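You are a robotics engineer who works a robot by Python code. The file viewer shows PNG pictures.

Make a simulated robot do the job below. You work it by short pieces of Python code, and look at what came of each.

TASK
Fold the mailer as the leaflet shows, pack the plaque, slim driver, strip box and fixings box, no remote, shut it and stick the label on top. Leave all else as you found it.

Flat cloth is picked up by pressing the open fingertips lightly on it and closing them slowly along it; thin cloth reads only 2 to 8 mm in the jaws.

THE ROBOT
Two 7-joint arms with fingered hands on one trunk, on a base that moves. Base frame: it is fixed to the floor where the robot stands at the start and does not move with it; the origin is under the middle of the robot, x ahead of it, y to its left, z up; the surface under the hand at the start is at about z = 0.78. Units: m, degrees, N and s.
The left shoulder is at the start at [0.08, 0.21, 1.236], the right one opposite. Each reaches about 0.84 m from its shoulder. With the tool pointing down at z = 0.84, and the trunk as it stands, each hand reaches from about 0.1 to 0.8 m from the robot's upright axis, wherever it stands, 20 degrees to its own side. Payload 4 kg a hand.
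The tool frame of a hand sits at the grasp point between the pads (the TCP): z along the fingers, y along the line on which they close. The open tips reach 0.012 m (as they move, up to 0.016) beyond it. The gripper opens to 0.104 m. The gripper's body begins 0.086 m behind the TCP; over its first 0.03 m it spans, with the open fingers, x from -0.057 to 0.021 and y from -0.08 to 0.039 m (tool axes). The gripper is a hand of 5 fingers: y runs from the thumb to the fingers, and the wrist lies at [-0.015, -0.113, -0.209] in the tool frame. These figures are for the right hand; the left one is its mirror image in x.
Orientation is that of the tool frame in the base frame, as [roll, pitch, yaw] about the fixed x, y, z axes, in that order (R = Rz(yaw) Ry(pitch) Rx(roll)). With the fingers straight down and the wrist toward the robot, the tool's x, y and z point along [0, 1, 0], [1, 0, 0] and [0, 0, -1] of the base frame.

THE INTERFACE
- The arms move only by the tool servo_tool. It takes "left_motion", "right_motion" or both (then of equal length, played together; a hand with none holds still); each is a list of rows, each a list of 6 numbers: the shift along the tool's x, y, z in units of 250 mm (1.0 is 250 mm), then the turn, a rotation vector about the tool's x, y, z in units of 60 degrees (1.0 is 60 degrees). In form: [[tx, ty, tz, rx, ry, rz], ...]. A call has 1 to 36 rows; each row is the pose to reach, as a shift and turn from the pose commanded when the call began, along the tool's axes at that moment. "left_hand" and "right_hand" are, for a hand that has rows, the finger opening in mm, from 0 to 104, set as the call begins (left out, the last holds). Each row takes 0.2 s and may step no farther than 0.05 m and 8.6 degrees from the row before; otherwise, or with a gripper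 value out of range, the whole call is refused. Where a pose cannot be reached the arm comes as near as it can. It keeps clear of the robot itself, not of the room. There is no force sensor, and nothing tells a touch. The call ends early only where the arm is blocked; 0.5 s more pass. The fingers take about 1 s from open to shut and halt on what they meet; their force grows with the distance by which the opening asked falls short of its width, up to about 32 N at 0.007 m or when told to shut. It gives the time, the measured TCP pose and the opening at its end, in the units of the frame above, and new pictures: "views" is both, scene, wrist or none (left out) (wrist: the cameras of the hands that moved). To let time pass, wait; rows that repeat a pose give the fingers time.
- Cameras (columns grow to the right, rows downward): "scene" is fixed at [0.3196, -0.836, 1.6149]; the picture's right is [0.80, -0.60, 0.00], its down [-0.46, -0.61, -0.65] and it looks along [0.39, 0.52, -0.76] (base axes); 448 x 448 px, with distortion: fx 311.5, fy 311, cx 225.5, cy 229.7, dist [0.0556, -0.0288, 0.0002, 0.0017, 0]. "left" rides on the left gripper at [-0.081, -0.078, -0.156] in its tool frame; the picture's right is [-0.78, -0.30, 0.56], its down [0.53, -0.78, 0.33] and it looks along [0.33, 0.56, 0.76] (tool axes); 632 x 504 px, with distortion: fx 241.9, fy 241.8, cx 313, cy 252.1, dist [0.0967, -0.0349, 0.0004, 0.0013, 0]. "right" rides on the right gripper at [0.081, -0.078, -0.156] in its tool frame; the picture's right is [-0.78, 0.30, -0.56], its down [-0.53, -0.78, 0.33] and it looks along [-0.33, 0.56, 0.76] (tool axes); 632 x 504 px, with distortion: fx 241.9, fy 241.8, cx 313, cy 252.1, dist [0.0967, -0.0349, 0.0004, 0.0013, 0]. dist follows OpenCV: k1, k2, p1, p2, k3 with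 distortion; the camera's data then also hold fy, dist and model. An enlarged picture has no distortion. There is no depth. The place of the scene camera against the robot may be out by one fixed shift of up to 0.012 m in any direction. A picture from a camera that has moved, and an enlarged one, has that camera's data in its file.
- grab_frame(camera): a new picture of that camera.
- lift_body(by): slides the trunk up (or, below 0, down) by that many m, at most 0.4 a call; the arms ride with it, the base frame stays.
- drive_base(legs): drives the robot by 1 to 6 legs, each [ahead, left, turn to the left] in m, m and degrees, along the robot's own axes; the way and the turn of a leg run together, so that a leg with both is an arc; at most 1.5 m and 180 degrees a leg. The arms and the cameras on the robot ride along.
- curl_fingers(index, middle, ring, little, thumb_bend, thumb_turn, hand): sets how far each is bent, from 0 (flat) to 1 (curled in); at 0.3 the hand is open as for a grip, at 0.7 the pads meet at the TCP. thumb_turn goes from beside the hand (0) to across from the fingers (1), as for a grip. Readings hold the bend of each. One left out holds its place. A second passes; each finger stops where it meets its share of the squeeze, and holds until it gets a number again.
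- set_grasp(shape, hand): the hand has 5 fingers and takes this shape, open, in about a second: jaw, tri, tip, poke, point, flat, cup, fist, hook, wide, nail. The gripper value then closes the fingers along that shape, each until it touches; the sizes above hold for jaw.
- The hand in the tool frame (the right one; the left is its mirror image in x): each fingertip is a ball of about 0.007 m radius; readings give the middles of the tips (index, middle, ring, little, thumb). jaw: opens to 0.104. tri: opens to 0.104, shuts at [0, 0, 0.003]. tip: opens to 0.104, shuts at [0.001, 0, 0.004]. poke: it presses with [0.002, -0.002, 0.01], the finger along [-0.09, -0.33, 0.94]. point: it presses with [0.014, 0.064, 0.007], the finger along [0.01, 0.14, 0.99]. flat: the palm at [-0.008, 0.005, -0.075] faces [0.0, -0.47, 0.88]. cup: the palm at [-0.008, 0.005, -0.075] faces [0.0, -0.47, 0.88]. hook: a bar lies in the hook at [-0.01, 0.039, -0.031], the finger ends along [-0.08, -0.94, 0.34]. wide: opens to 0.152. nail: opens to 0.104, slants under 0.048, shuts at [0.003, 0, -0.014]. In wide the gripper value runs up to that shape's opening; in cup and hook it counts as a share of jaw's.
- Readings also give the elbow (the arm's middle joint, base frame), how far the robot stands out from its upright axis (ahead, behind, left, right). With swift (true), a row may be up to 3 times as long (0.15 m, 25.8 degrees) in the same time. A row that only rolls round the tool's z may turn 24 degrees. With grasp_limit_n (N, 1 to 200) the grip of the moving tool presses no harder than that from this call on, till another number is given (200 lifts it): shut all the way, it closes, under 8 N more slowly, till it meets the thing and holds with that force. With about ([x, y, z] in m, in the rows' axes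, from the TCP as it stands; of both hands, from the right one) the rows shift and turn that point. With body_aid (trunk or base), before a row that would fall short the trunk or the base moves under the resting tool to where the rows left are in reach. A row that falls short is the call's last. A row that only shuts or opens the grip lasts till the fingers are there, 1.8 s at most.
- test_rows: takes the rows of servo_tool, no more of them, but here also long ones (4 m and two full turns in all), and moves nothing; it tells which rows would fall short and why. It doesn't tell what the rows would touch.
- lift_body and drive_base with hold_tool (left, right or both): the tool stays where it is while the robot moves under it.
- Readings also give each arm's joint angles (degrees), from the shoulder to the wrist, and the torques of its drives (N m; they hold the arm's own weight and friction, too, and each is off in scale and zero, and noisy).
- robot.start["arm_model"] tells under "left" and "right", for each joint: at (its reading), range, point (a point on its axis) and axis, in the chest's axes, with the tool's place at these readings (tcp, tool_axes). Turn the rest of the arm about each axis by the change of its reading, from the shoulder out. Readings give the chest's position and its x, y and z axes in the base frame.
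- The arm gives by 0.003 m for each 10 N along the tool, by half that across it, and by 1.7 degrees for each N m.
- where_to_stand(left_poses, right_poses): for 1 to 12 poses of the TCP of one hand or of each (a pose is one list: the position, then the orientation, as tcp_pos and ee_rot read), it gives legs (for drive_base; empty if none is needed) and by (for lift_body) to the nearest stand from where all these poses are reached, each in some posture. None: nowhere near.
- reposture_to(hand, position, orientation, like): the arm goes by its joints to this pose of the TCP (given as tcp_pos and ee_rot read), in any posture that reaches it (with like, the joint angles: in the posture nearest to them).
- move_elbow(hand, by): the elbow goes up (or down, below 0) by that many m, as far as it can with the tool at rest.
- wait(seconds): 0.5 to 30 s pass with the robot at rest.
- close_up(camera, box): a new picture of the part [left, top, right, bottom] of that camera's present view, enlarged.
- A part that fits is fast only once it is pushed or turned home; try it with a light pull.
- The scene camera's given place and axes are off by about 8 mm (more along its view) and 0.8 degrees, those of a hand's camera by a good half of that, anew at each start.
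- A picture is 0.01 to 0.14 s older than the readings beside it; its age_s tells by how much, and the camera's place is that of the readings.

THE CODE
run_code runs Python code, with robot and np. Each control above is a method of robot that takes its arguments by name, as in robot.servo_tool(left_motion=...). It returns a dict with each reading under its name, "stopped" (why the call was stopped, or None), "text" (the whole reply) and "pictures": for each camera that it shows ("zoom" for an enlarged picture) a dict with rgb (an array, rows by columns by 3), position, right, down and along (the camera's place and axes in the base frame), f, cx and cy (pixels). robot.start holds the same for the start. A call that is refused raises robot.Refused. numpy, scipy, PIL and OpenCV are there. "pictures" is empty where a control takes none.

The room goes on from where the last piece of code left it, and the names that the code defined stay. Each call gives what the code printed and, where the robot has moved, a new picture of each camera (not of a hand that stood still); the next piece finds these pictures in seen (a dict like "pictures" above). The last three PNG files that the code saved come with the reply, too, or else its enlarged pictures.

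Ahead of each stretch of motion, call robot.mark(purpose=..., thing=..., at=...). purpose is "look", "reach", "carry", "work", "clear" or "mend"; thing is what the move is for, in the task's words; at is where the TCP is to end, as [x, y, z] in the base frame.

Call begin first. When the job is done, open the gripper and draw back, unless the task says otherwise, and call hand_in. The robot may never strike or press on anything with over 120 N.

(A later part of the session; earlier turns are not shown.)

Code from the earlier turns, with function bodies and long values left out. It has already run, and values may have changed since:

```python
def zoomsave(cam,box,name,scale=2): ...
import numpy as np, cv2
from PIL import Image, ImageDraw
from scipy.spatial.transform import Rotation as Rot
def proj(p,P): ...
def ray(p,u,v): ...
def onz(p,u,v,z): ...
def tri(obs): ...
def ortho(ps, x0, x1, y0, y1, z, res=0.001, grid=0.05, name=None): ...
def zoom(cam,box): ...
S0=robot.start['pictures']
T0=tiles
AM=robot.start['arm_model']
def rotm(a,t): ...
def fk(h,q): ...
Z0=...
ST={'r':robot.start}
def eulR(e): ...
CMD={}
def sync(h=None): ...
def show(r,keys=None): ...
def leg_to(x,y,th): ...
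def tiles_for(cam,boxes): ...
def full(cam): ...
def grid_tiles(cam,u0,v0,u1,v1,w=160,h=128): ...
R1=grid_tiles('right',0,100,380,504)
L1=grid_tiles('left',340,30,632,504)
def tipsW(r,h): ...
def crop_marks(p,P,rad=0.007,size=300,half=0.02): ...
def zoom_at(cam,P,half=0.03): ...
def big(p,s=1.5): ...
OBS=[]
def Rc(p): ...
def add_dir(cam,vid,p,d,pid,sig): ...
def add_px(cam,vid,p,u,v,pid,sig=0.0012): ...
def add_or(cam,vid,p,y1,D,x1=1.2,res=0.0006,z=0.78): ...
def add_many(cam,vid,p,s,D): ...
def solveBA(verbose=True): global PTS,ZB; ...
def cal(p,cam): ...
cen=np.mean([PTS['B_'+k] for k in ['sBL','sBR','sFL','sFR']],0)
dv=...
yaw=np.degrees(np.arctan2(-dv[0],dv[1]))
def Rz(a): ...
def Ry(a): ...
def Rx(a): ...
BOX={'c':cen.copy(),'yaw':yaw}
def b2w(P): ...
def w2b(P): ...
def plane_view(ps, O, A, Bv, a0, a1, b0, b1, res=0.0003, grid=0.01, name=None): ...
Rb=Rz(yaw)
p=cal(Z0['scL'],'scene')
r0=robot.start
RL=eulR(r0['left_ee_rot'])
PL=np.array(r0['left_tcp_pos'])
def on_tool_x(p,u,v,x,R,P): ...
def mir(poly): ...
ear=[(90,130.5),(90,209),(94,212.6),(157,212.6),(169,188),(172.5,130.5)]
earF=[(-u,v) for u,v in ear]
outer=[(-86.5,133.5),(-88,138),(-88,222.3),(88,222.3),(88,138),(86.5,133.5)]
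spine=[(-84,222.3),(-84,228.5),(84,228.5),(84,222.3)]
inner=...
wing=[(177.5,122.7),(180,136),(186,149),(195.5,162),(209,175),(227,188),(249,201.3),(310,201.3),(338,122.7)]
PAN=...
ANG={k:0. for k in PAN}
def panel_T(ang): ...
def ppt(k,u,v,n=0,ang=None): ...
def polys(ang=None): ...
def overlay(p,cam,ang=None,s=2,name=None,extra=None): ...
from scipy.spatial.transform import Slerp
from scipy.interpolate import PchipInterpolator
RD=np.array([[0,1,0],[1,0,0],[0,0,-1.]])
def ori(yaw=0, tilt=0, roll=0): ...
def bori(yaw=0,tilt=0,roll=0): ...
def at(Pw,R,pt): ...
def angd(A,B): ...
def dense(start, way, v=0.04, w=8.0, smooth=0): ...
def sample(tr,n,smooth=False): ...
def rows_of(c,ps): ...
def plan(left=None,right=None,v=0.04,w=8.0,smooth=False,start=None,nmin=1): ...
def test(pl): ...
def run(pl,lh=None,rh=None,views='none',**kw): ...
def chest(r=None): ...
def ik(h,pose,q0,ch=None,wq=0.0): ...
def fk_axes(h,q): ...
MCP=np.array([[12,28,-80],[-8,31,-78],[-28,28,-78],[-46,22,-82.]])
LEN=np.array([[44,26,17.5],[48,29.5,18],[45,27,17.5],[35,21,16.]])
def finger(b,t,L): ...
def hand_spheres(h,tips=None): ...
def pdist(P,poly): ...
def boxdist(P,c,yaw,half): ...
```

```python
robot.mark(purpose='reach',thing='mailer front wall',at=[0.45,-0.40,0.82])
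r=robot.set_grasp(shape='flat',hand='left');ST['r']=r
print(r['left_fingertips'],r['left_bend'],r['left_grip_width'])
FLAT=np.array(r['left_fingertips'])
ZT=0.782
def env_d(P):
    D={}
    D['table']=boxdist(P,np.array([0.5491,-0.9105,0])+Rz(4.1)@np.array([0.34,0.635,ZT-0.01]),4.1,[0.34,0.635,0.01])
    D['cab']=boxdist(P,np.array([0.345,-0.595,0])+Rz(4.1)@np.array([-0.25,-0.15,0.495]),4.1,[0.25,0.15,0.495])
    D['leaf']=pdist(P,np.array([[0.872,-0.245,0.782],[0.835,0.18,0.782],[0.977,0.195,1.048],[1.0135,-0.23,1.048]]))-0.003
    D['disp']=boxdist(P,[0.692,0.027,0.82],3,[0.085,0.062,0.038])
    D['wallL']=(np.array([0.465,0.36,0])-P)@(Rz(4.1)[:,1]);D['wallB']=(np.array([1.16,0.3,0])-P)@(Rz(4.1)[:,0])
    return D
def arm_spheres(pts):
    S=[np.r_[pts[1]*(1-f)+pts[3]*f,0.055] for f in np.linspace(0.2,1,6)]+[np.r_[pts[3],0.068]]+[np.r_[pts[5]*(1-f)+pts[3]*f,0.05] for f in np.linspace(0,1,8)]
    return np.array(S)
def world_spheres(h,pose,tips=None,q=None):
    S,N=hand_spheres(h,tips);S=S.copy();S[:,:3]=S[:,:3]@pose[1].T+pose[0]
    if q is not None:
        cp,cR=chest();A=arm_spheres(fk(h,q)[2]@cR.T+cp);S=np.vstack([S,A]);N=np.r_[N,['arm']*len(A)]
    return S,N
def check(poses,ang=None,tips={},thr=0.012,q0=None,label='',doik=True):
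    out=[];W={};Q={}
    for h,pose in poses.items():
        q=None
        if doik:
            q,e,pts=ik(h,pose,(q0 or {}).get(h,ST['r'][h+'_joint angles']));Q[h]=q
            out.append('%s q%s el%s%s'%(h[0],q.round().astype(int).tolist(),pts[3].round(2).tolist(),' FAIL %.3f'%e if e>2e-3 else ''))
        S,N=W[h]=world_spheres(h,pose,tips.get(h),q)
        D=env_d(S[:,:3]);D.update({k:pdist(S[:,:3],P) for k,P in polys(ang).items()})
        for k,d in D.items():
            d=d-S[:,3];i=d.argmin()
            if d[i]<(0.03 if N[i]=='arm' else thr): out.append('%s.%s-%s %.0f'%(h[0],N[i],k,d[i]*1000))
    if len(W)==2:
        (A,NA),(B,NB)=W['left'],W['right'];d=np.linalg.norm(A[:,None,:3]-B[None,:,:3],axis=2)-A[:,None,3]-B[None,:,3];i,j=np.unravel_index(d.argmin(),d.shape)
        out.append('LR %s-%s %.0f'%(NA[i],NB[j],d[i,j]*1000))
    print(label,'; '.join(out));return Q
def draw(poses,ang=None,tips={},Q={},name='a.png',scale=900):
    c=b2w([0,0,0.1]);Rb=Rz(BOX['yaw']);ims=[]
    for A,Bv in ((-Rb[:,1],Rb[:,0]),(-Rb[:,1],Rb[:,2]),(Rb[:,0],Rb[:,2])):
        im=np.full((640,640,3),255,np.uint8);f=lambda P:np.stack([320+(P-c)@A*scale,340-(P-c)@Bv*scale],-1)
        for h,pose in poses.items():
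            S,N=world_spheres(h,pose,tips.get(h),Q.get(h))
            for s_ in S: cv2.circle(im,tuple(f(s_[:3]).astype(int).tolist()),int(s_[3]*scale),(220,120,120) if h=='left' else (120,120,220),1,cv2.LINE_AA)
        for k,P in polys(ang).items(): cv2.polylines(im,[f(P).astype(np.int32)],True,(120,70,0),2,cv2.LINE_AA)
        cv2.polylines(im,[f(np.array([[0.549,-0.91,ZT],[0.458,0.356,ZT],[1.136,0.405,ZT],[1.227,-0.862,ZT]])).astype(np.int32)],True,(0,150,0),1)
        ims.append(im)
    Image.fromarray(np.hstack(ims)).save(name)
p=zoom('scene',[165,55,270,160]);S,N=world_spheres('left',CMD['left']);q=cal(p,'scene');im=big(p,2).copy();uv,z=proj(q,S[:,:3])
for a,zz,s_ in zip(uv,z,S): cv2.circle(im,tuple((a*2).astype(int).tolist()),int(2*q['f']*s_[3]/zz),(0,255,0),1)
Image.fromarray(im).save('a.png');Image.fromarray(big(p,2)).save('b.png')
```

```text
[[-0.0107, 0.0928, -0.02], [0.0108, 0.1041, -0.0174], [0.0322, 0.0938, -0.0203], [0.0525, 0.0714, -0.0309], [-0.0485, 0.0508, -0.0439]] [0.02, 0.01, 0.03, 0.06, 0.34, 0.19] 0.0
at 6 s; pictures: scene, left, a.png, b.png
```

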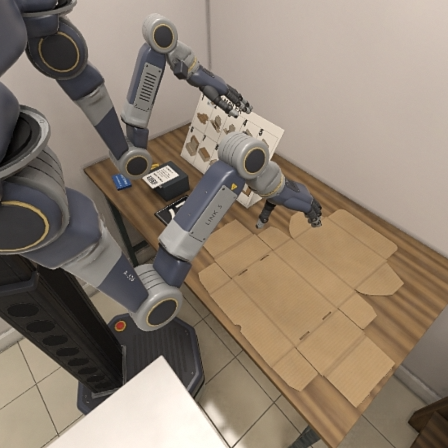

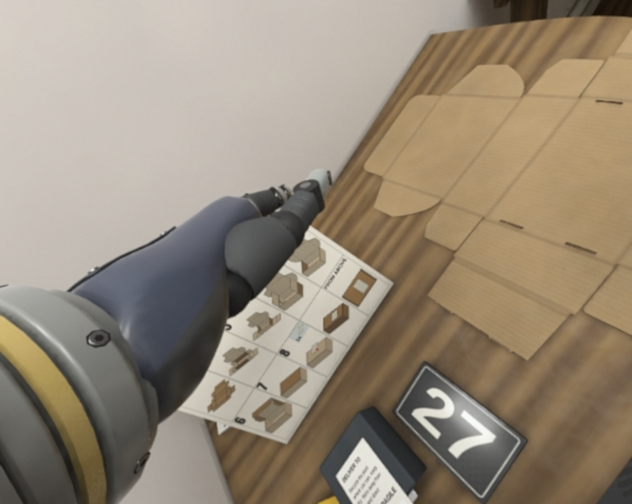

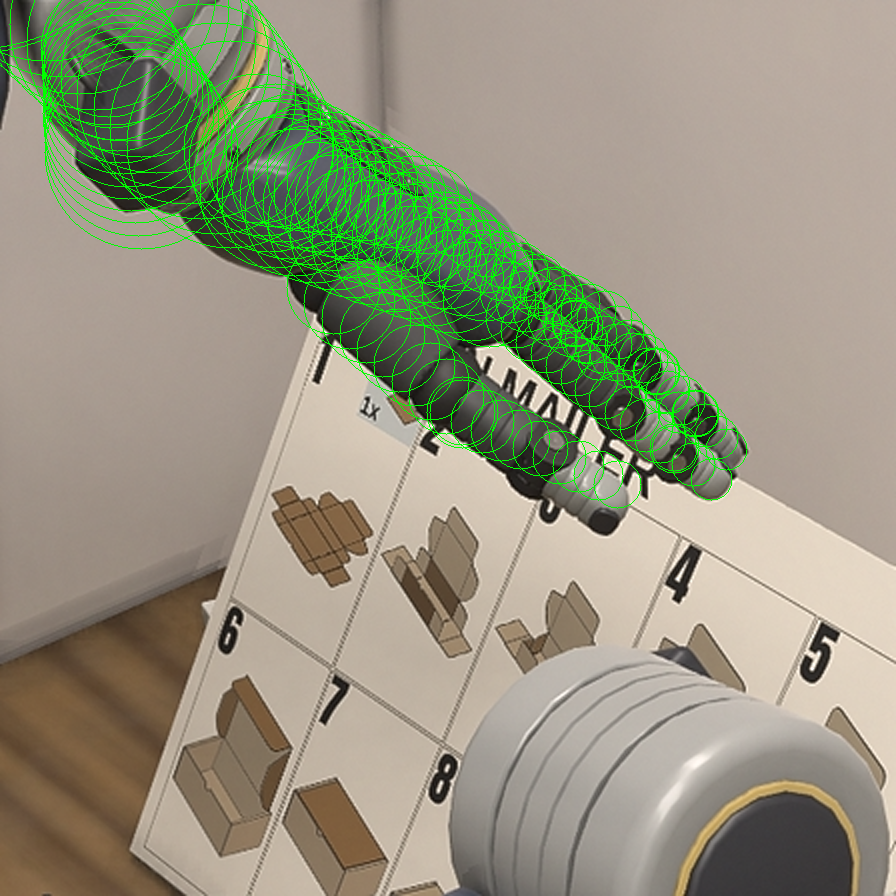

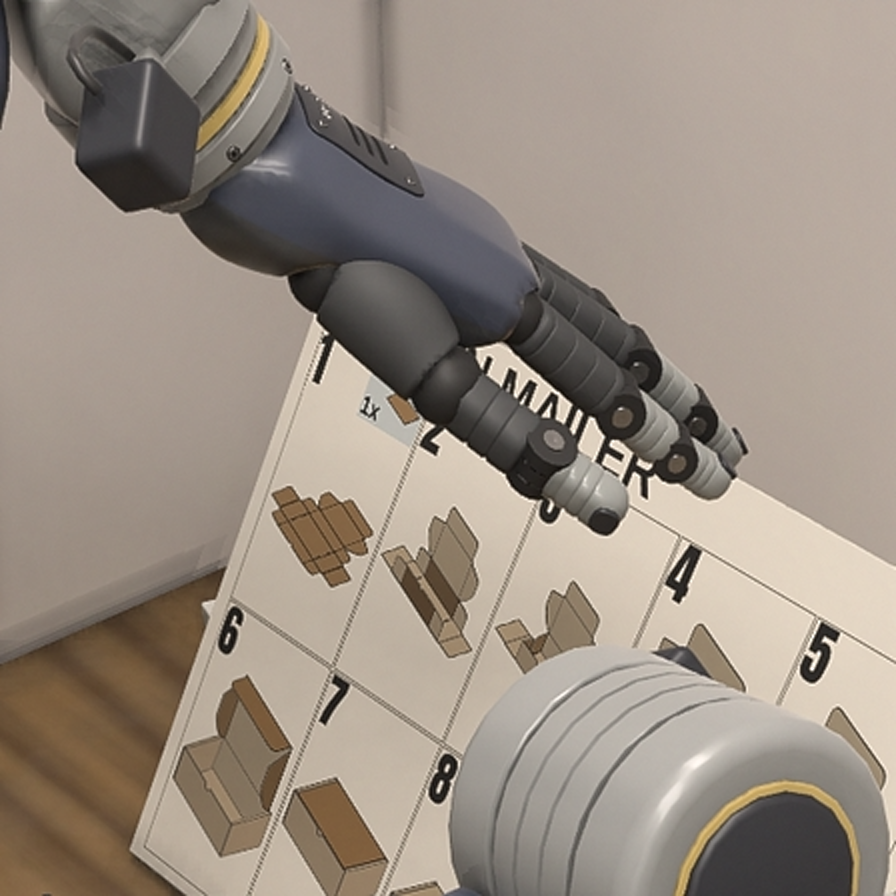

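```python
r=robot.grab_frame(camera='scene')
print(r.keys())
JAW=np.array(ST['r']['right_fingertips'])
MIDL=FLAT[1]
Rr=bori(20,-1.1)
print((JAW@Rr.T)[:,2])
pR=(b2w([0.04,-0.04,0.0095]),Rr)
def arc_pt(crease,out,th,rad,off):
    # ball centre at distance rad from the crease along the panel, off outside of it; th fold angle
    t=np.radians(th);out=np.array(out,float);up=np.array([0,0,1.])
    return b2w(np.array(crease)+rad*(np.cos(t)*out+np.sin(t)*up)+off*(np.sin(t)*out-np.cos(t)*up)+[0,0,-0.0007])
c0=BOX['c'].copy()
Q=check({'right':pR},label='press')
BOX['c']=c0+[-0.07,0.03,0]
pR2=(b2w([0.04,-0.04,0.0095]),Rr)
Q['left']=ST['r']['left_joint angles']
way=[]
for th,rad,off,tl in [(0,0.100,0.025,-15),(0,0.075,0.022,-15),(15,0.074,0.012,-12),(30,0.072,0.009,-9),(45,0.07,0.008,-6),(60,0.07,0.008,-3),(75,0.07,0.008,0),(90,0.07,0.008,0),(105,0.07,0.008,0),(120,0.07,0.008,0)]:
    Rl=bori(-35,tl);pL=at(arc_pt([-0.0865,0.085,0],[-1,0,0],th,rad,off),Rl,MIDL);way.append(pL)
    Q=check({'left':pL,'right':pR2},{'F':th},q0=Q,label=str(th))
draw({'left':pL,'right':pR2},{'F':th},Q=Q)
BOX['c']=c0
test(plan(left=way,right=[pR,pR2]))
```

```text
dict_keys(['stopped', 'text', 'taken', 'pictures'])
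[-0.0037 -0.0052 -0.0011  0.0174 -0.0005]
press r q[4, 34, -16, 29, 46, -40, -64] el[0.41, -0.58, 1.13]; r.mid2-table -1; r.idx2-base 1; r.mid2-B -3
0 l q[24, -30, -69, 69, -54, -48, 62] el[0.29, -0.11, 1.13]; l.ring1-F 3; l.lit2-eFL 7; r q[10, 16, -18, 54, 37, -45, -58] el[0.33, -0.55, 1.09]; r.mid2-table -1; r.idx2-base 1; r.mid2-B -3; LR cam-arm 71
0 l q[24, -28, -67, 71, -50, -48, 57] el[0.3, -0.11, 1.13]; l.mid1-F -8; l.lit2-eFL -6; r q[10, 16, -18, 54, 37, -45, -58] el[0.33, -0.55, 1.09]; r.mid2-table -1; r.idx2-base 1; r.mid2-B -3; LR cam-arm 65
15 l q[19, -31, -64, 77, -53, -50, 58] el[0.29, -0.09, 1.13]; l.mid1-F -7; l.lit2-eFL -0; r q[10, 16, -18, 54, 37, -45, -58] el[0.33, -0.55, 1.09]; r.mid2-table -1; r.idx2-base 1; r.mid2-B -3; LR cam-arm 51
30 l q[15, -31, -62, 80, -56, -50, 59] el[0.29, -0.08, 1.13]; l.mid1-F -8; l.lit2-eFL -1; r q[10, 16, -18, 54, 37, -45, -58] el[0.33, -0.55, 1.09]; r.mid2-table -1; r.idx2-base 1; r.mid2-B -3; LR cam-arm 46
45 l q[13, -32, -60, 82, -58, -49, 61] el[0.29, -0.07, 1.14]; l.ring2-F -7; l.lit2-eFL -5; r q[10, 16, -18, 54, 37, -45, -58] el[0.33, -0.55, 1.09]; r.mid2-table -1; r.idx2-base 1; r.mid2-B -3; LR cam-arm 44
60 l q[10, -32, -58, 84, -61, -48, 62] el[0.29, -0.07, 1.14]; l.ring1-F -6; l.lit2-eFL -4; r q[10, 16, -18, 54, 37, -45, -58] el[0.33, -0.55, 1.09]; r.mid2-table -1; r.idx2-base 1; r.mid2-B -3; LR cam-arm 45
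75 l q[8, -31, -55, 85, -63, -46, 64] el[0.29, -0.06, 1.13]; l.ring2-F -3; l.lit2-eFL 1; r q[10, 16, -18, 54, 37, -45, -58] el[0.33, -0.55, 1.09]; r.mid2-table -1; r.idx2-base 1; r.mid2-B -3; LR cam-arm 49
90 l q[8, -30, -53, 87, -59, -45, 60] el[0.3, -0.06, 1.13]; l.ring2-F -2; l.lit2-eFL 5; r q[10, 16, -18, 54, 37, -45, -58] el[0.33, -0.55, 1.09]; r.mid2-table -1; r.idx2-base 1; r.mid2-B -3; LR cam-arm 48
105 l q[8, -28, -52, 87, -56, -45, 56] el[0.3, -0.07, 1.13]; l.ring2-F -1; l.lit2-eFL 8; r q[10, 16, -18, 54, 37, -45, -58] el[0.33, -0.55, 1.09]; r.mid2-table -1; r.idx2-base 1; r.mid2-B -3; LR cam-arm 52
120 l q[8, -27, -50, 87, -52, -43, 54] el[0.31, -0.07, 1.12]; l.ring2-F -0; l.lit2-eFL 11; r q[10, 16, -18, 54, 37, -45, -58] el[0.33, -0.55, 1.09]; r.mid2-table -1; r.idx2-base 1; r.mid2-B -3; LR cam-arm 61
every row is in reach
left fingertips at the last pose, as now bent (base frame): [[0.572, -0.475, 0.851], [0.594, -0.463, 0.848], [0.597, -0.44, 0.851], [0.59, -0.41, 0.862], [0.516, -0.484, 0.875]]
right fingertips at the last pose, as now bent (base frame): [[0.746, -0.558, 0.789], [0.753, -0.574, 0.788], [0.76, -0.589, 0.792], [0.763, -0.604, 0.811], [0.639, -0.606, 0.792]]
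at 6 s; pictures: scene, a.png
```

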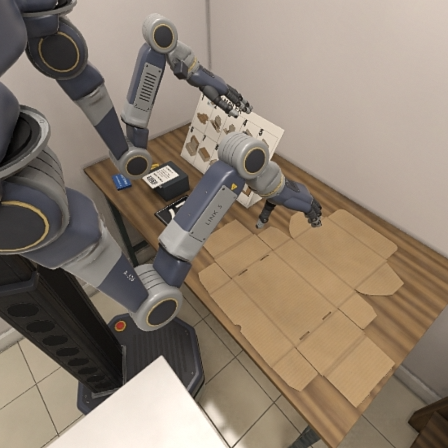

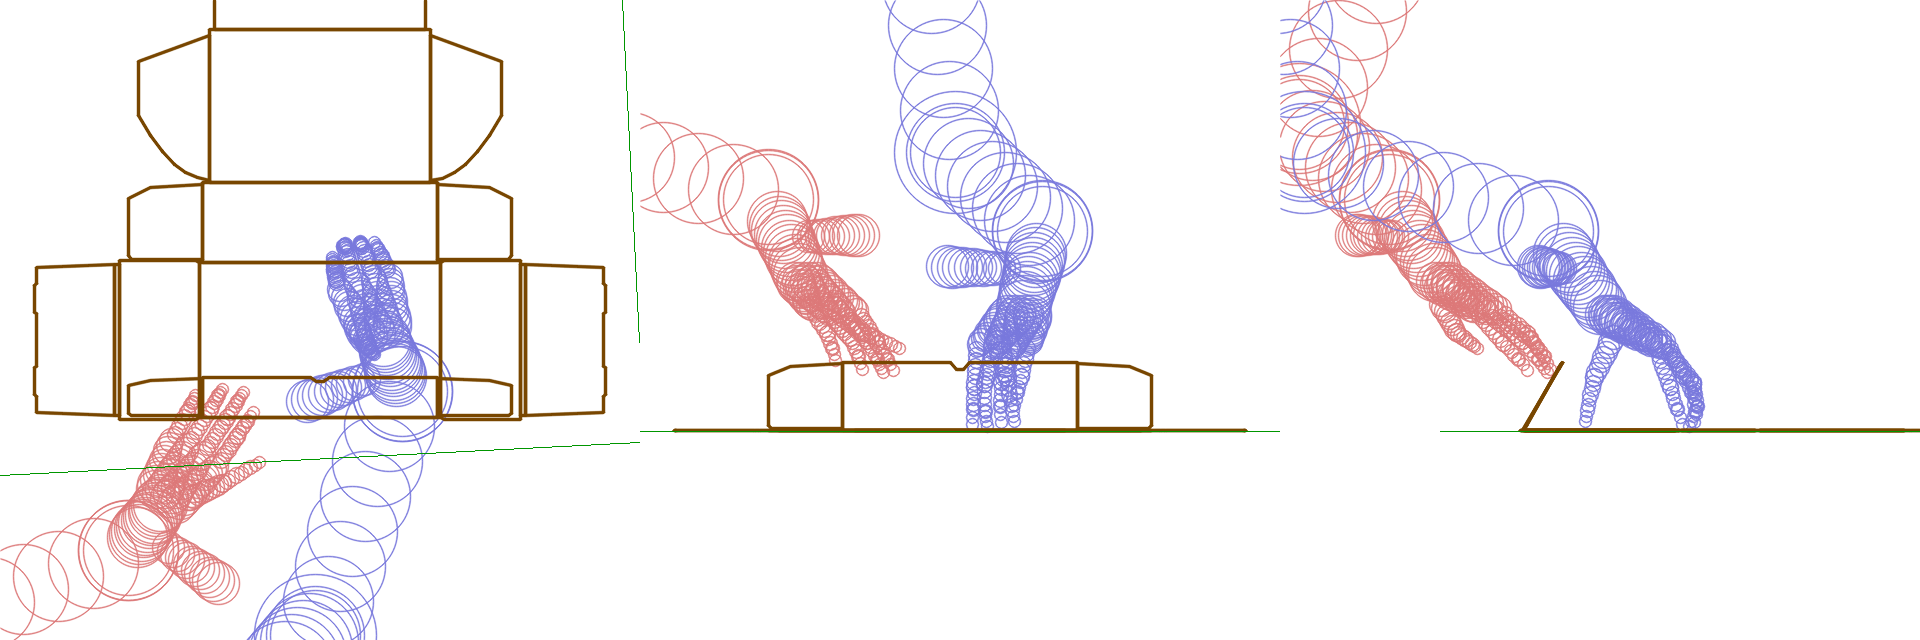

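```python
def check_plan(pl,ang=None,tips={},thr=0.012,step=2):
    Q={};n=len(next(iter(pl.values())))
    for i in sorted(set(range(0,n,step))|{n-1}):
        poses={h:(pl[h][i] if h in pl else CMD[h]) for h in ('left','right')}
        Q=check(poses,ang(i/(n-1)) if callable(ang) else ang,tips,thr,Q,str(i))
    return Q
Rr=bori(20,1.1)
pR=(b2w([0.035,-0.04,0.0085]),Rr)
pRa=(b2w([0.035,-0.04,0.025]),Rr)
Rl=bori(-35,-15)
pL0=at([0.452,-0.45,0.775],Rl,MIDL)
pLm=at([0.53,-0.42,0.90],bori(-32,-12),MIDL)
pl=plan(left=[pLm,pL0],right=[pRa,pR+(0.008,)],smooth=True)
check_plan(pl,step=3)
robot.mark(purpose='reach',thing='mailer',at=pR[0].tolist())
r=run(pl)
print(r['right_fingertips'],r['left_fingertips'],r['left_bend'])
print(w2b(tipsW(r,'right'))*1000)
```

```text
0 l q[13, 12, 0, 135, 9, -112, -8] el[0.49, -0.13, 1.09]; r q[-7, 19, -16, 100, -7, -83, 19] el[0.35, -0.54, 1.1]; LR th1-cam 151
3 l q[-3, -11, -15, 141, -11, -98, 10] el[0.38, -0.08, 1.09]; r q[-1, 16, -15, 84, 4, -62, 0] el[0.33, -0.54, 1.09]; LR th1-cam 107
6 l q[-13, -24, -32, 132, -29, -85, 31] el[0.34, -0.03, 1.12]; r q[4, 19, -15, 65, 19, -48, -24] el[0.35, -0.55, 1.1]; LR idx2-cam 116
9 l q[-15, -25, -44, 115, -37, -78, 50] el[0.34, -0.02, 1.12]; r q[6, 26, -16, 46, 37, -43, -50] el[0.37, -0.57, 1.11]; LR cam-arm 68
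12 l q[-13, -20, -56, 93, -38, -71, 66] el[0.37, -0.04, 1.11]; r q[6, 31, -16, 34, 47, -41, -65] el[0.39, -0.58, 1.12]; r.th1-table 7; r.th1-base 6; r.mid2-B 6; LR cam-arm 88
14 l q[-4, -11, -75, 74, -34, -67, 81] el[0.4, -0.08, 1.09]; r q[5, 32, -16, 32, 49, -39, -68] el[0.4, -0.58, 1.12]; r.th1-table -0; r.th1-base -2; r.mid2-B -1; LR wristj-arm 133
t 10.0 stopped None
left tcp [0.3609, -0.4039, 0.7856] rot [-165.3, 0.2, 56.5] w 0.0 elbow [0.4099, -0.0801, 1.0914] q [-4.9, -8.9, -77.2, 74.0, -32.5, -67.9, 83.2]
right tcp [0.7603, -0.6149, 0.7918] rot [178.7, 0.2, 111.1] w 0.1033 elbow [0.3932, -0.5741, 1.1175] q [4.8, 30.8, -13.9, 32.8, 48.0, -39.5, -67.6]
base [0.2842, -0.2799, -23.9] chest [0.2882, -0.284, 1.385]
 err left [ 2.2 -3.3  0.5] 0.45 tau [-0.7, -1.71, -0.02, 4.88, -0.71, 0.14, -0.05]
 err right [-0.5  0.9 -0.3] 0.31 tau [-0.23, 7.4, 0.18, 3.53, 0.34, 0.47, -0.08]
["left joints allow a turn about the tool's z of: [220.0, -40.0]", "right joints allow a turn about the tool's z of: [110.0, -20.0]"]
[[0.0068, 0.0579, 0.0026], [-0.0117, 0.0591, 0.0041], [-0.0282, 0.0595, 0.0], [-0.0431, 0.0572, -0.0185], [-0.0003, -0.0598, 0.0027]] [[-0.0107, 0.0947, -0.0207], [0.0103, 0.1065, -0.0196], [0.033, 0.0981, -0.0244], [0.0548, 0.0725, -0.0332], [-0.0408, 0.0567, -0.0476]] [0.01, 0.0, 0.0, 0.03, 0.32, 0.0]
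[[ 86.6715 -12.984    6.8771]
 [ 94.1201 -29.9685   5.4693]
 [100.0109 -45.3688   9.6349]
 [102.495  -60.2454  28.1299]
 [-21.5776 -59.6563   4.1317]]
at 10 s; pictures: scene, right, left
```

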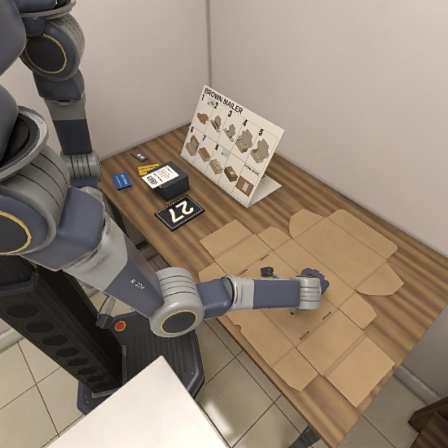

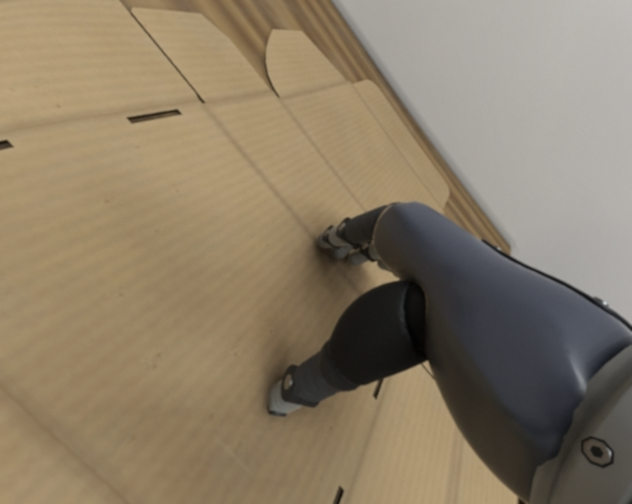

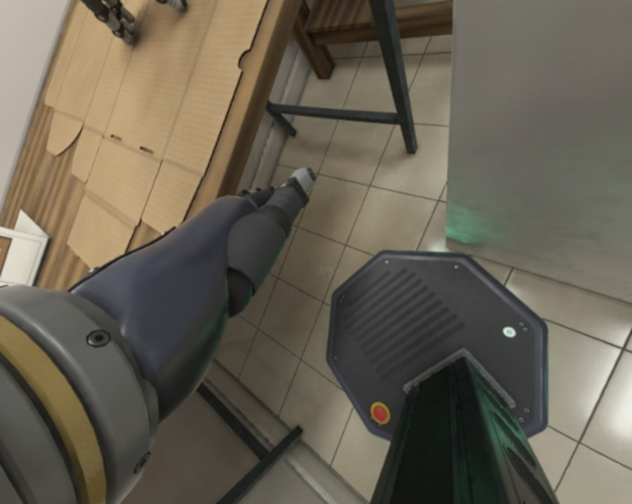

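```python
R2=grid_tiles('right',0,0,420,504,w=200,h=160); L2=grid_tiles('left',0,0,300,260,w=160,h=128)
ortho(R2,0.60,1.0,-0.75,-0.3,0.78,res=0.0004,name='a.png')
ortho(L2,0.5,1.1,-0.85,-0.25,0.78,res=0.0006,name='b.png')
Image.fromarray(big(zoom('left',[90,0,200,60]))).save('c.png')
```

```text
at 10 s; pictures: a.png, b.png, c.png
```

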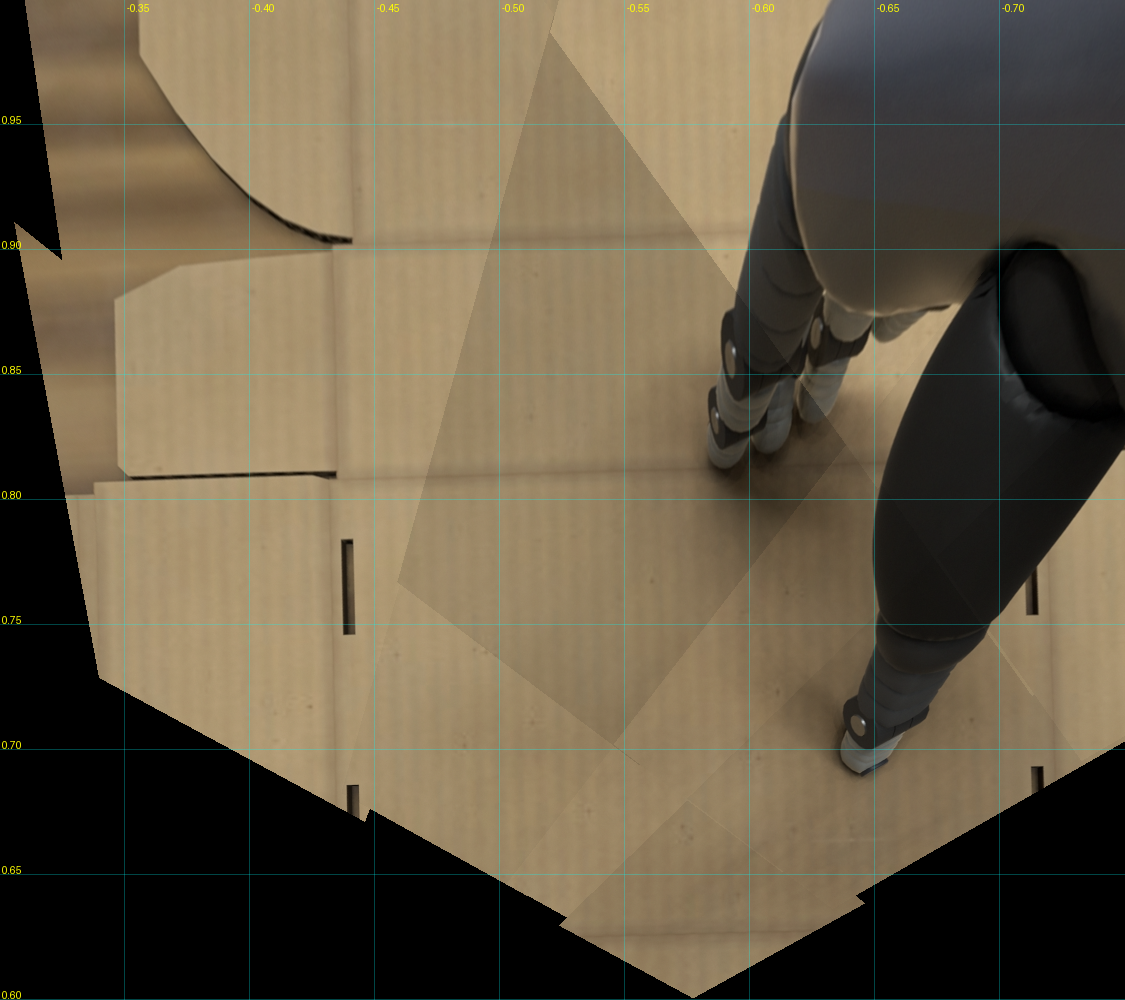

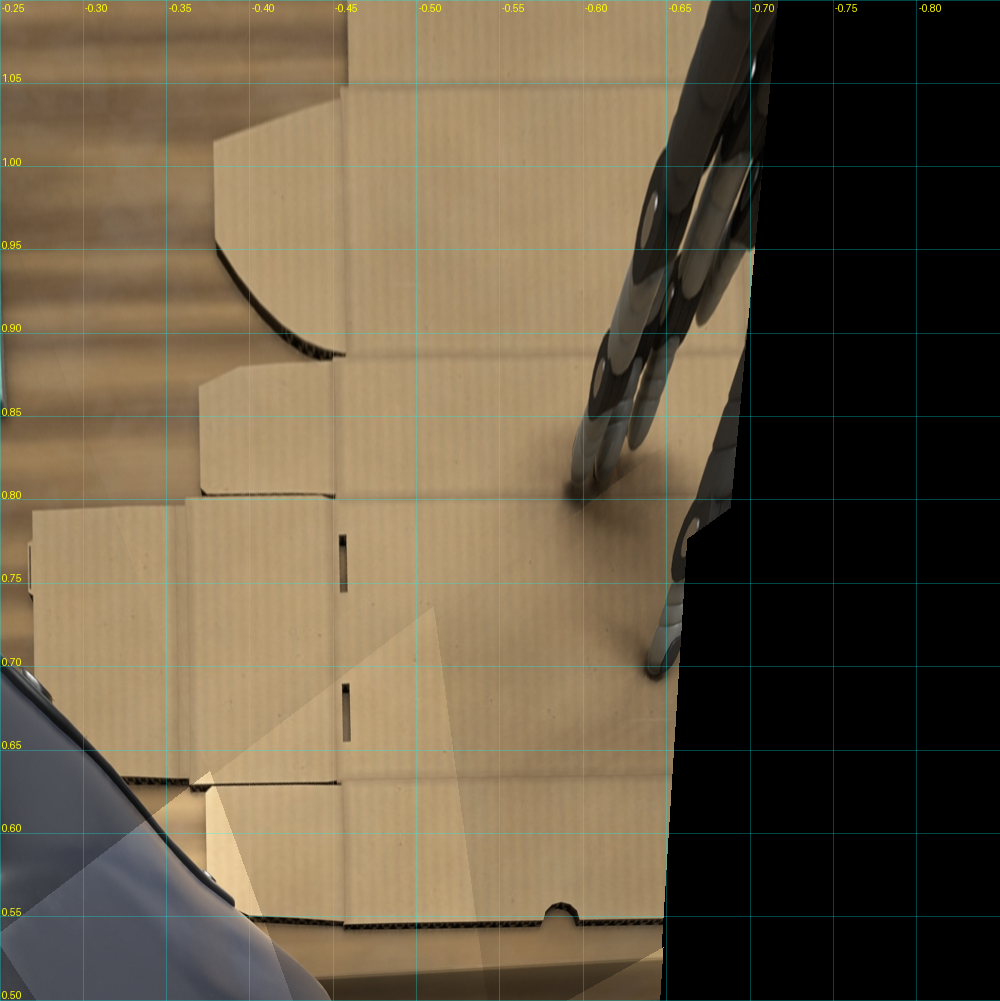

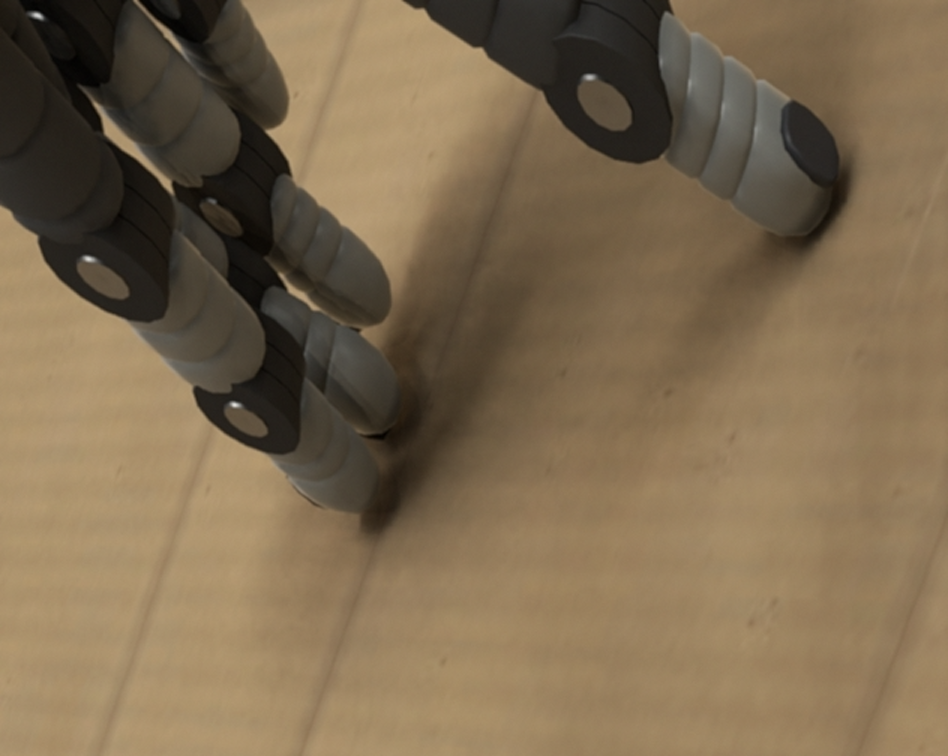

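```python
add_or('right','r2',R2[0],-0.3,dict(wLf=(140,55),eBLa=(115,299),eBLb=(180,266),oBL=(94,483),sBL=(348.5,587)),x1=1.0,res=0.0004)
add_or('left','l2',L2[0],-0.25,dict(wLb=(213,141),wLf=(215,240),lidL=(340,87),eBLa=(199,386),eBLb=(238,367),oBL=(185,497),iBL=(33,511),sBL=(343,563.5),sFL=(346.5,712.5),fL=(344,925),oFL=(190,786)),x1=1.1,res=0.0006)
solveBA()
cen=np.mean([PTS['B_'+k] for k in ['sBL','sBR','sFL','sFR']],0)
dv=sum(PTS['B_'+a]-PTS['B_'+b] for a,b in [('iBL','iBR'),('iFL','iFR'),('oBL','oBR'),('oFL','oFR'),('wLb','wRb'),('eBLa','eBRa'),('eFLa','eFRa')])
print(cen,np.degrees(np.arctan2(-dv[0],dv[1])),np.linalg.norm(PTS['B_iBL']-PTS['B_iBR']),np.linalg.norm(PTS['B_fL']-PTS['B_lidL']))
```

```text
scene [-7.8  7.  -4.2] [0.21 0.46 0.14]
left [-4.   5.6 -1.1] [ 0.34 -0.19 -0.24]
right [ 0.3 -0.6 12.7] [ 0.06 -0.01  0.44]
blank top z 0.7829398534507415 +- 0.0009059566620245558 rms 0.6623173028381933 [('l0', 'p2b', np.float64(3.0)), ('l1', 'yB', np.float64(2.9)), ('s', 'T11', np.float64(1.9)), ('s', 'T12', np.float64(1.8)), ('l0', 'p7b', np.float64(1.5)), ('l0', 'p7c', np.float64(1.5))]
[ 0.7252 -0.5768  0.783 ] 1.232179268037124 0.6296612713829529 0.5201930229771284
at 10 s; pictures: none, as the robot has not moved
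```

```python
BOX['c']=cen.copy()
robot.mark(purpose='work',thing='mailer',at=(CMD['right'][0]+[0,0,-0.003]).tolist())
r=run(plan(right=[(CMD['right'][0]+[0,0,-0.003],CMD['right'][1])]))
print(r['right_fingertips'],r['right_bend'])
print(w2b(tipsW(r,'right'))*1000)
Image.fromarray(big(zoom('left',[90,0,200,60]))).save('c.png')
```

```text
t 10.5 stopped None
left tcp [0.3584, -0.4044, 0.7859] rot [-165.3, 0.2, 56.5] w 0.0 elbow [0.4095, -0.0786, 1.0887] q [-5.1, -9.1, -76.7, 74.2, -32.5, -67.7, 82.9]
right tcp [0.7606, -0.6152, 0.7913] rot [178.3, 0.1, 111.2] w 0.103 elbow [0.3973, -0.5775, 1.1167] q [4.7, 31.2, -13.7, 32.0, 48.7, -39.2, -68.6]
base [0.2842, -0.2799, -23.9] chest [0.288, -0.2837, 1.3854]
 err right [-0.2  0.6  2.2] 0.61 tau [0.2, 6.84, 0.15, 2.44, 0.01, 0.72, -0.13]
["right joints allow a turn about the tool's z of: [30.0, -20.0]"]
[[0.0068, 0.0579, 0.0026], [-0.0098, 0.0579, 0.0039], [-0.0282, 0.0595, 0.0], [-0.0431, 0.0572, -0.0185], [-0.0004, -0.0603, 0.0011]] [0.3, 0.31, 0.3, 0.3, 0.29, 0.97]
[[ 86.7405 -12.9516   7.404 ]
 [ 92.4458 -28.5428   6.1335]
 [100.1207 -45.3238  10.1114]
 [102.5209 -60.2704  28.561 ]
 [-21.8884 -60.0803   5.4093]]
at 11 s; pictures: scene, c.png
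```

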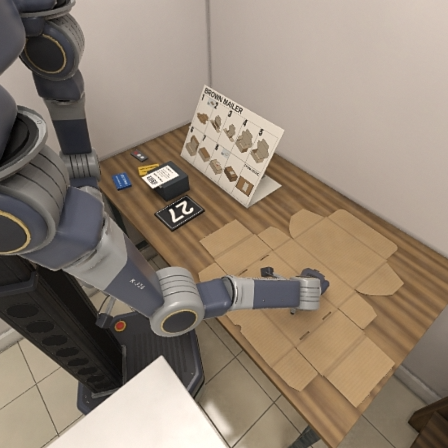

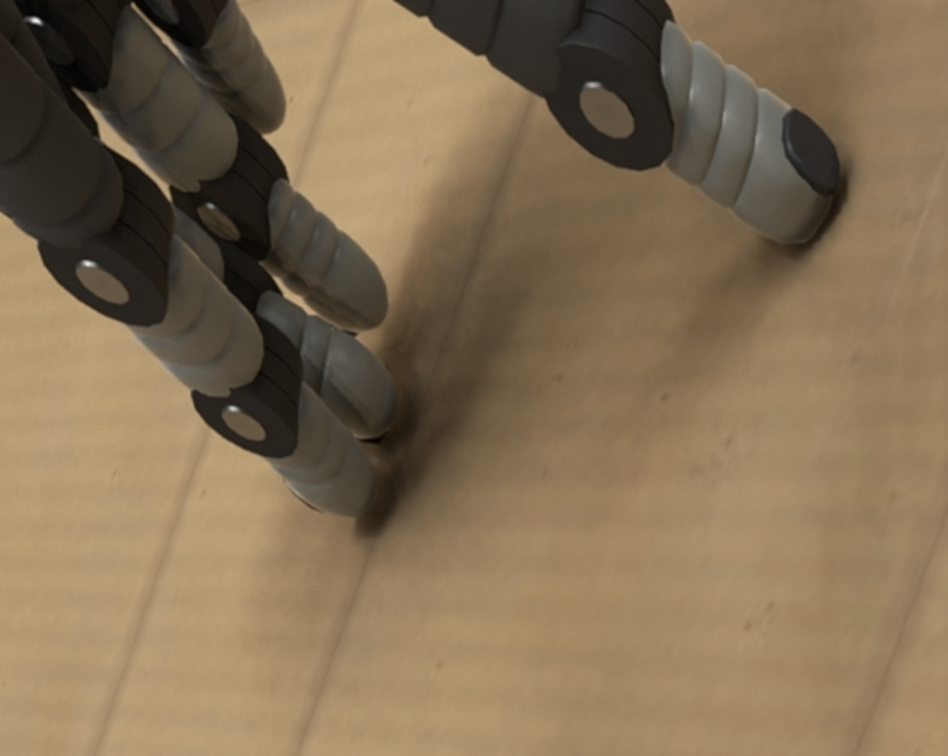

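```python
p0,R0=CMD['right']
tgt=p0+[-0.07,0.03,-0.0015]
robot.mark(purpose='carry',thing='mailer',at=tgt.tolist())
r=run(plan(right=[(p0+[-0.002,0.001,-0.0015],R0,0.004),(tgt,R0,0.012)]))
print(r['right_fingertips'])
BOX['c']=cen+[-0.07,0.03,0]
overlay(zoom('scene',[180,190,420,430]),'scene',name='a.png')
overlay(full('right'),'right',name='b.png')
```

```text
t 12.4 stopped None
left tcp [0.3605, -0.4049, 0.7853] rot [-165.2, 0.2, 56.5] w 0.0 elbow [0.4095, -0.0786, 1.0887] q [-5.2, -9.1, -76.7, 74.2, -32.5, -67.7, 82.8]
right tcp [0.6927, -0.5862, 0.7915] rot [178.1, 0.6, 111.0] w 0.1039 elbow [0.3159, -0.5426, 1.0895] q [9.6, 13.9, -14.3, 54.9, 40.7, -43.5, -63.8]
base [0.2842, -0.2799, -23.9] chest [0.2876, -0.2846, 1.3857]
 err right [ 1.9 -0.4  3.9] 1.03 tau [-0.15, 1.5, -0.69, 1.47, -0.11, -0.9, -0.07]
["right joints allow a turn about the tool's z of: [30.0, -60.0]"]
[[0.0068, 0.0579, 0.0026], [-0.0108, 0.0601, 0.0041], [-0.0282, 0.0595, 0.0], [-0.0431, 0.0572, -0.0185], [0.0019, -0.0606, 0.0008]]
at 12 s; pictures: scene, right, a.png, b.png
```

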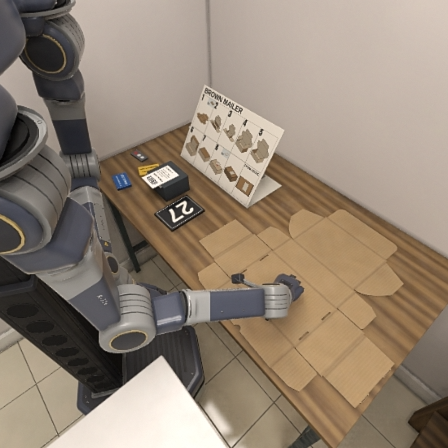

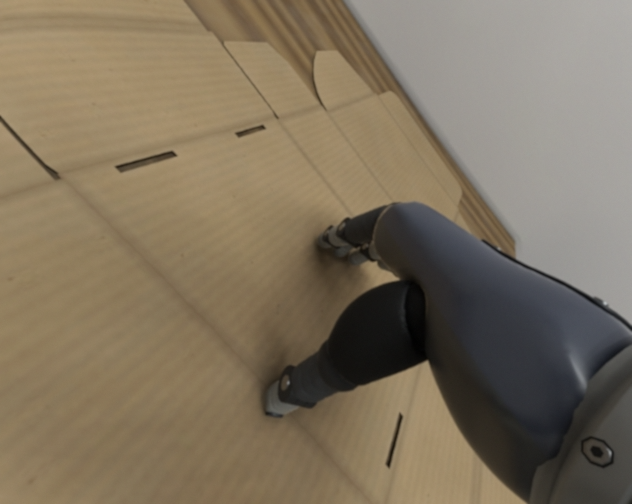

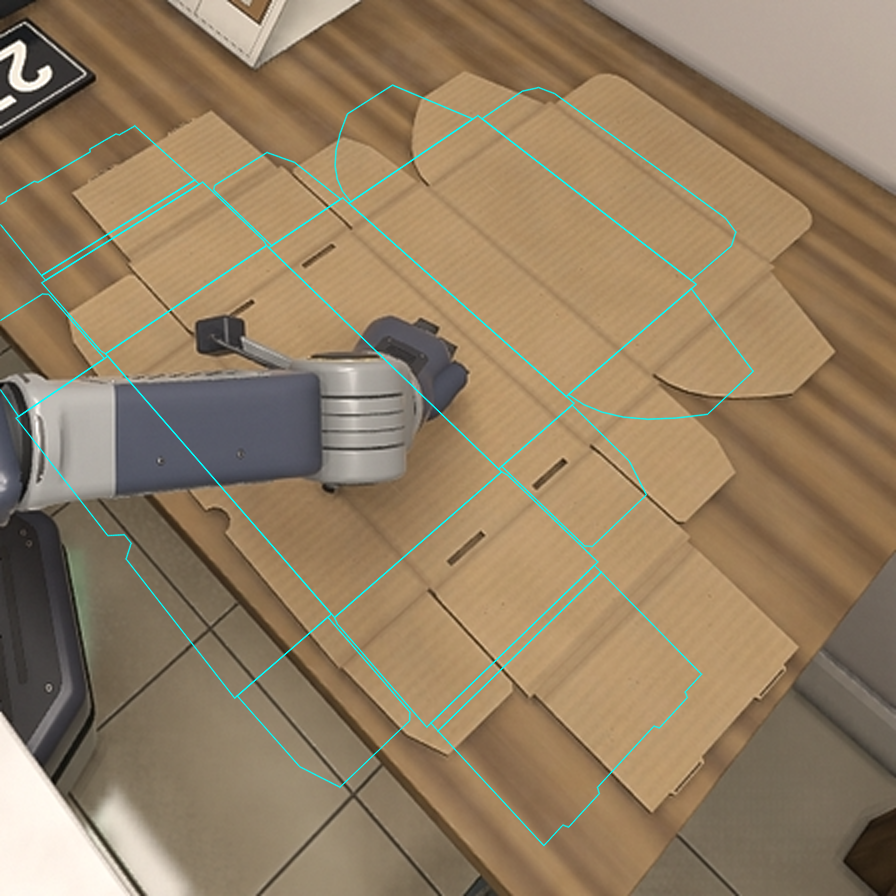

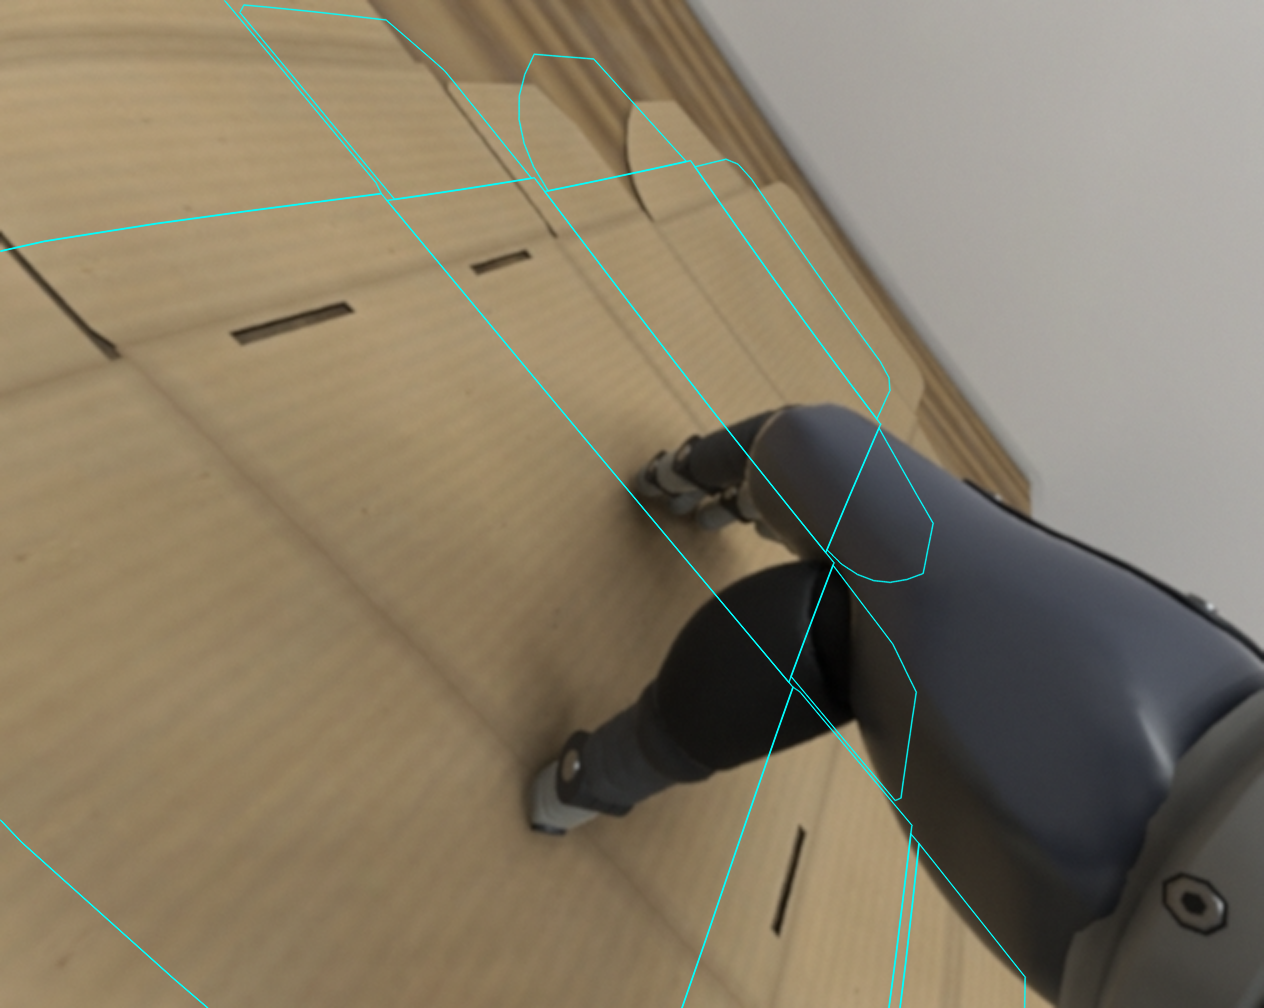

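```python
BOX['c']=cen.copy();BOX['c'][2]=0.7825;ZT=0.781
robot.mark(purpose='mend',thing='mailer',at=b2w([0.055,-0.02,0.02]).tolist())
Rr=bori(12,0)
r=run(plan(right=[(CMD['right'][0]+[0.003,0,0.014],CMD['right'][1],0.015),(b2w([0.055,-0.02,0.02]),Rr)],smooth=True))
r=robot.set_grasp(shape='wide',hand='right');ST['r']=r
print(r['right_fingertips'],r['right_bend'])
WIDE=np.array(r['right_fingertips'])
overlay(zoom('scene',[180,190,420,430]),'scene',name='a.png')
Image.fromarray(big(zoom('left',[60,0,230,100]))).save('c.png')
```

```text
t 13.8 stopped None
left tcp [0.3592, -0.4044, 0.7877] rot [-165.3, 0.2, 56.4] w 0.0 elbow [0.4097, -0.0816, 1.0919] q [-5.2, -9.2, -76.7, 74.3, -32.7, -67.8, 83.0]
right tcp [0.7791, -0.5972, 0.8017] rot [179.9, 0.2, 103.2] w 0.1041 elbow [0.3985, -0.5653, 1.1158] q [0.1, 30.5, -14.6, 35.6, 37.0, -35.1, -47.2]
base [0.2842, -0.2799, -23.9] chest [0.288, -0.2849, 1.3857]
 err right [-1.5 -1.6 -0.8] 0.23 tau [0.38, 8.47, 0.37, 4.92, 0.49, 0.87, -0.06]
["right joints allow a turn about the tool's z of: [90.0, -30.0]"]
[[0.0057, 0.0819, -0.013], [-0.0109, 0.0829, -0.0119], [-0.0274, 0.0793, -0.0149], [-0.0442, 0.0739, -0.033], [-0.0007, -0.084, -0.0142]] [0.14, 0.16, 0.15, 0.05, 0.0, 1.0]
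at 15 s; pictures: scene, right, a.png, c.png
```

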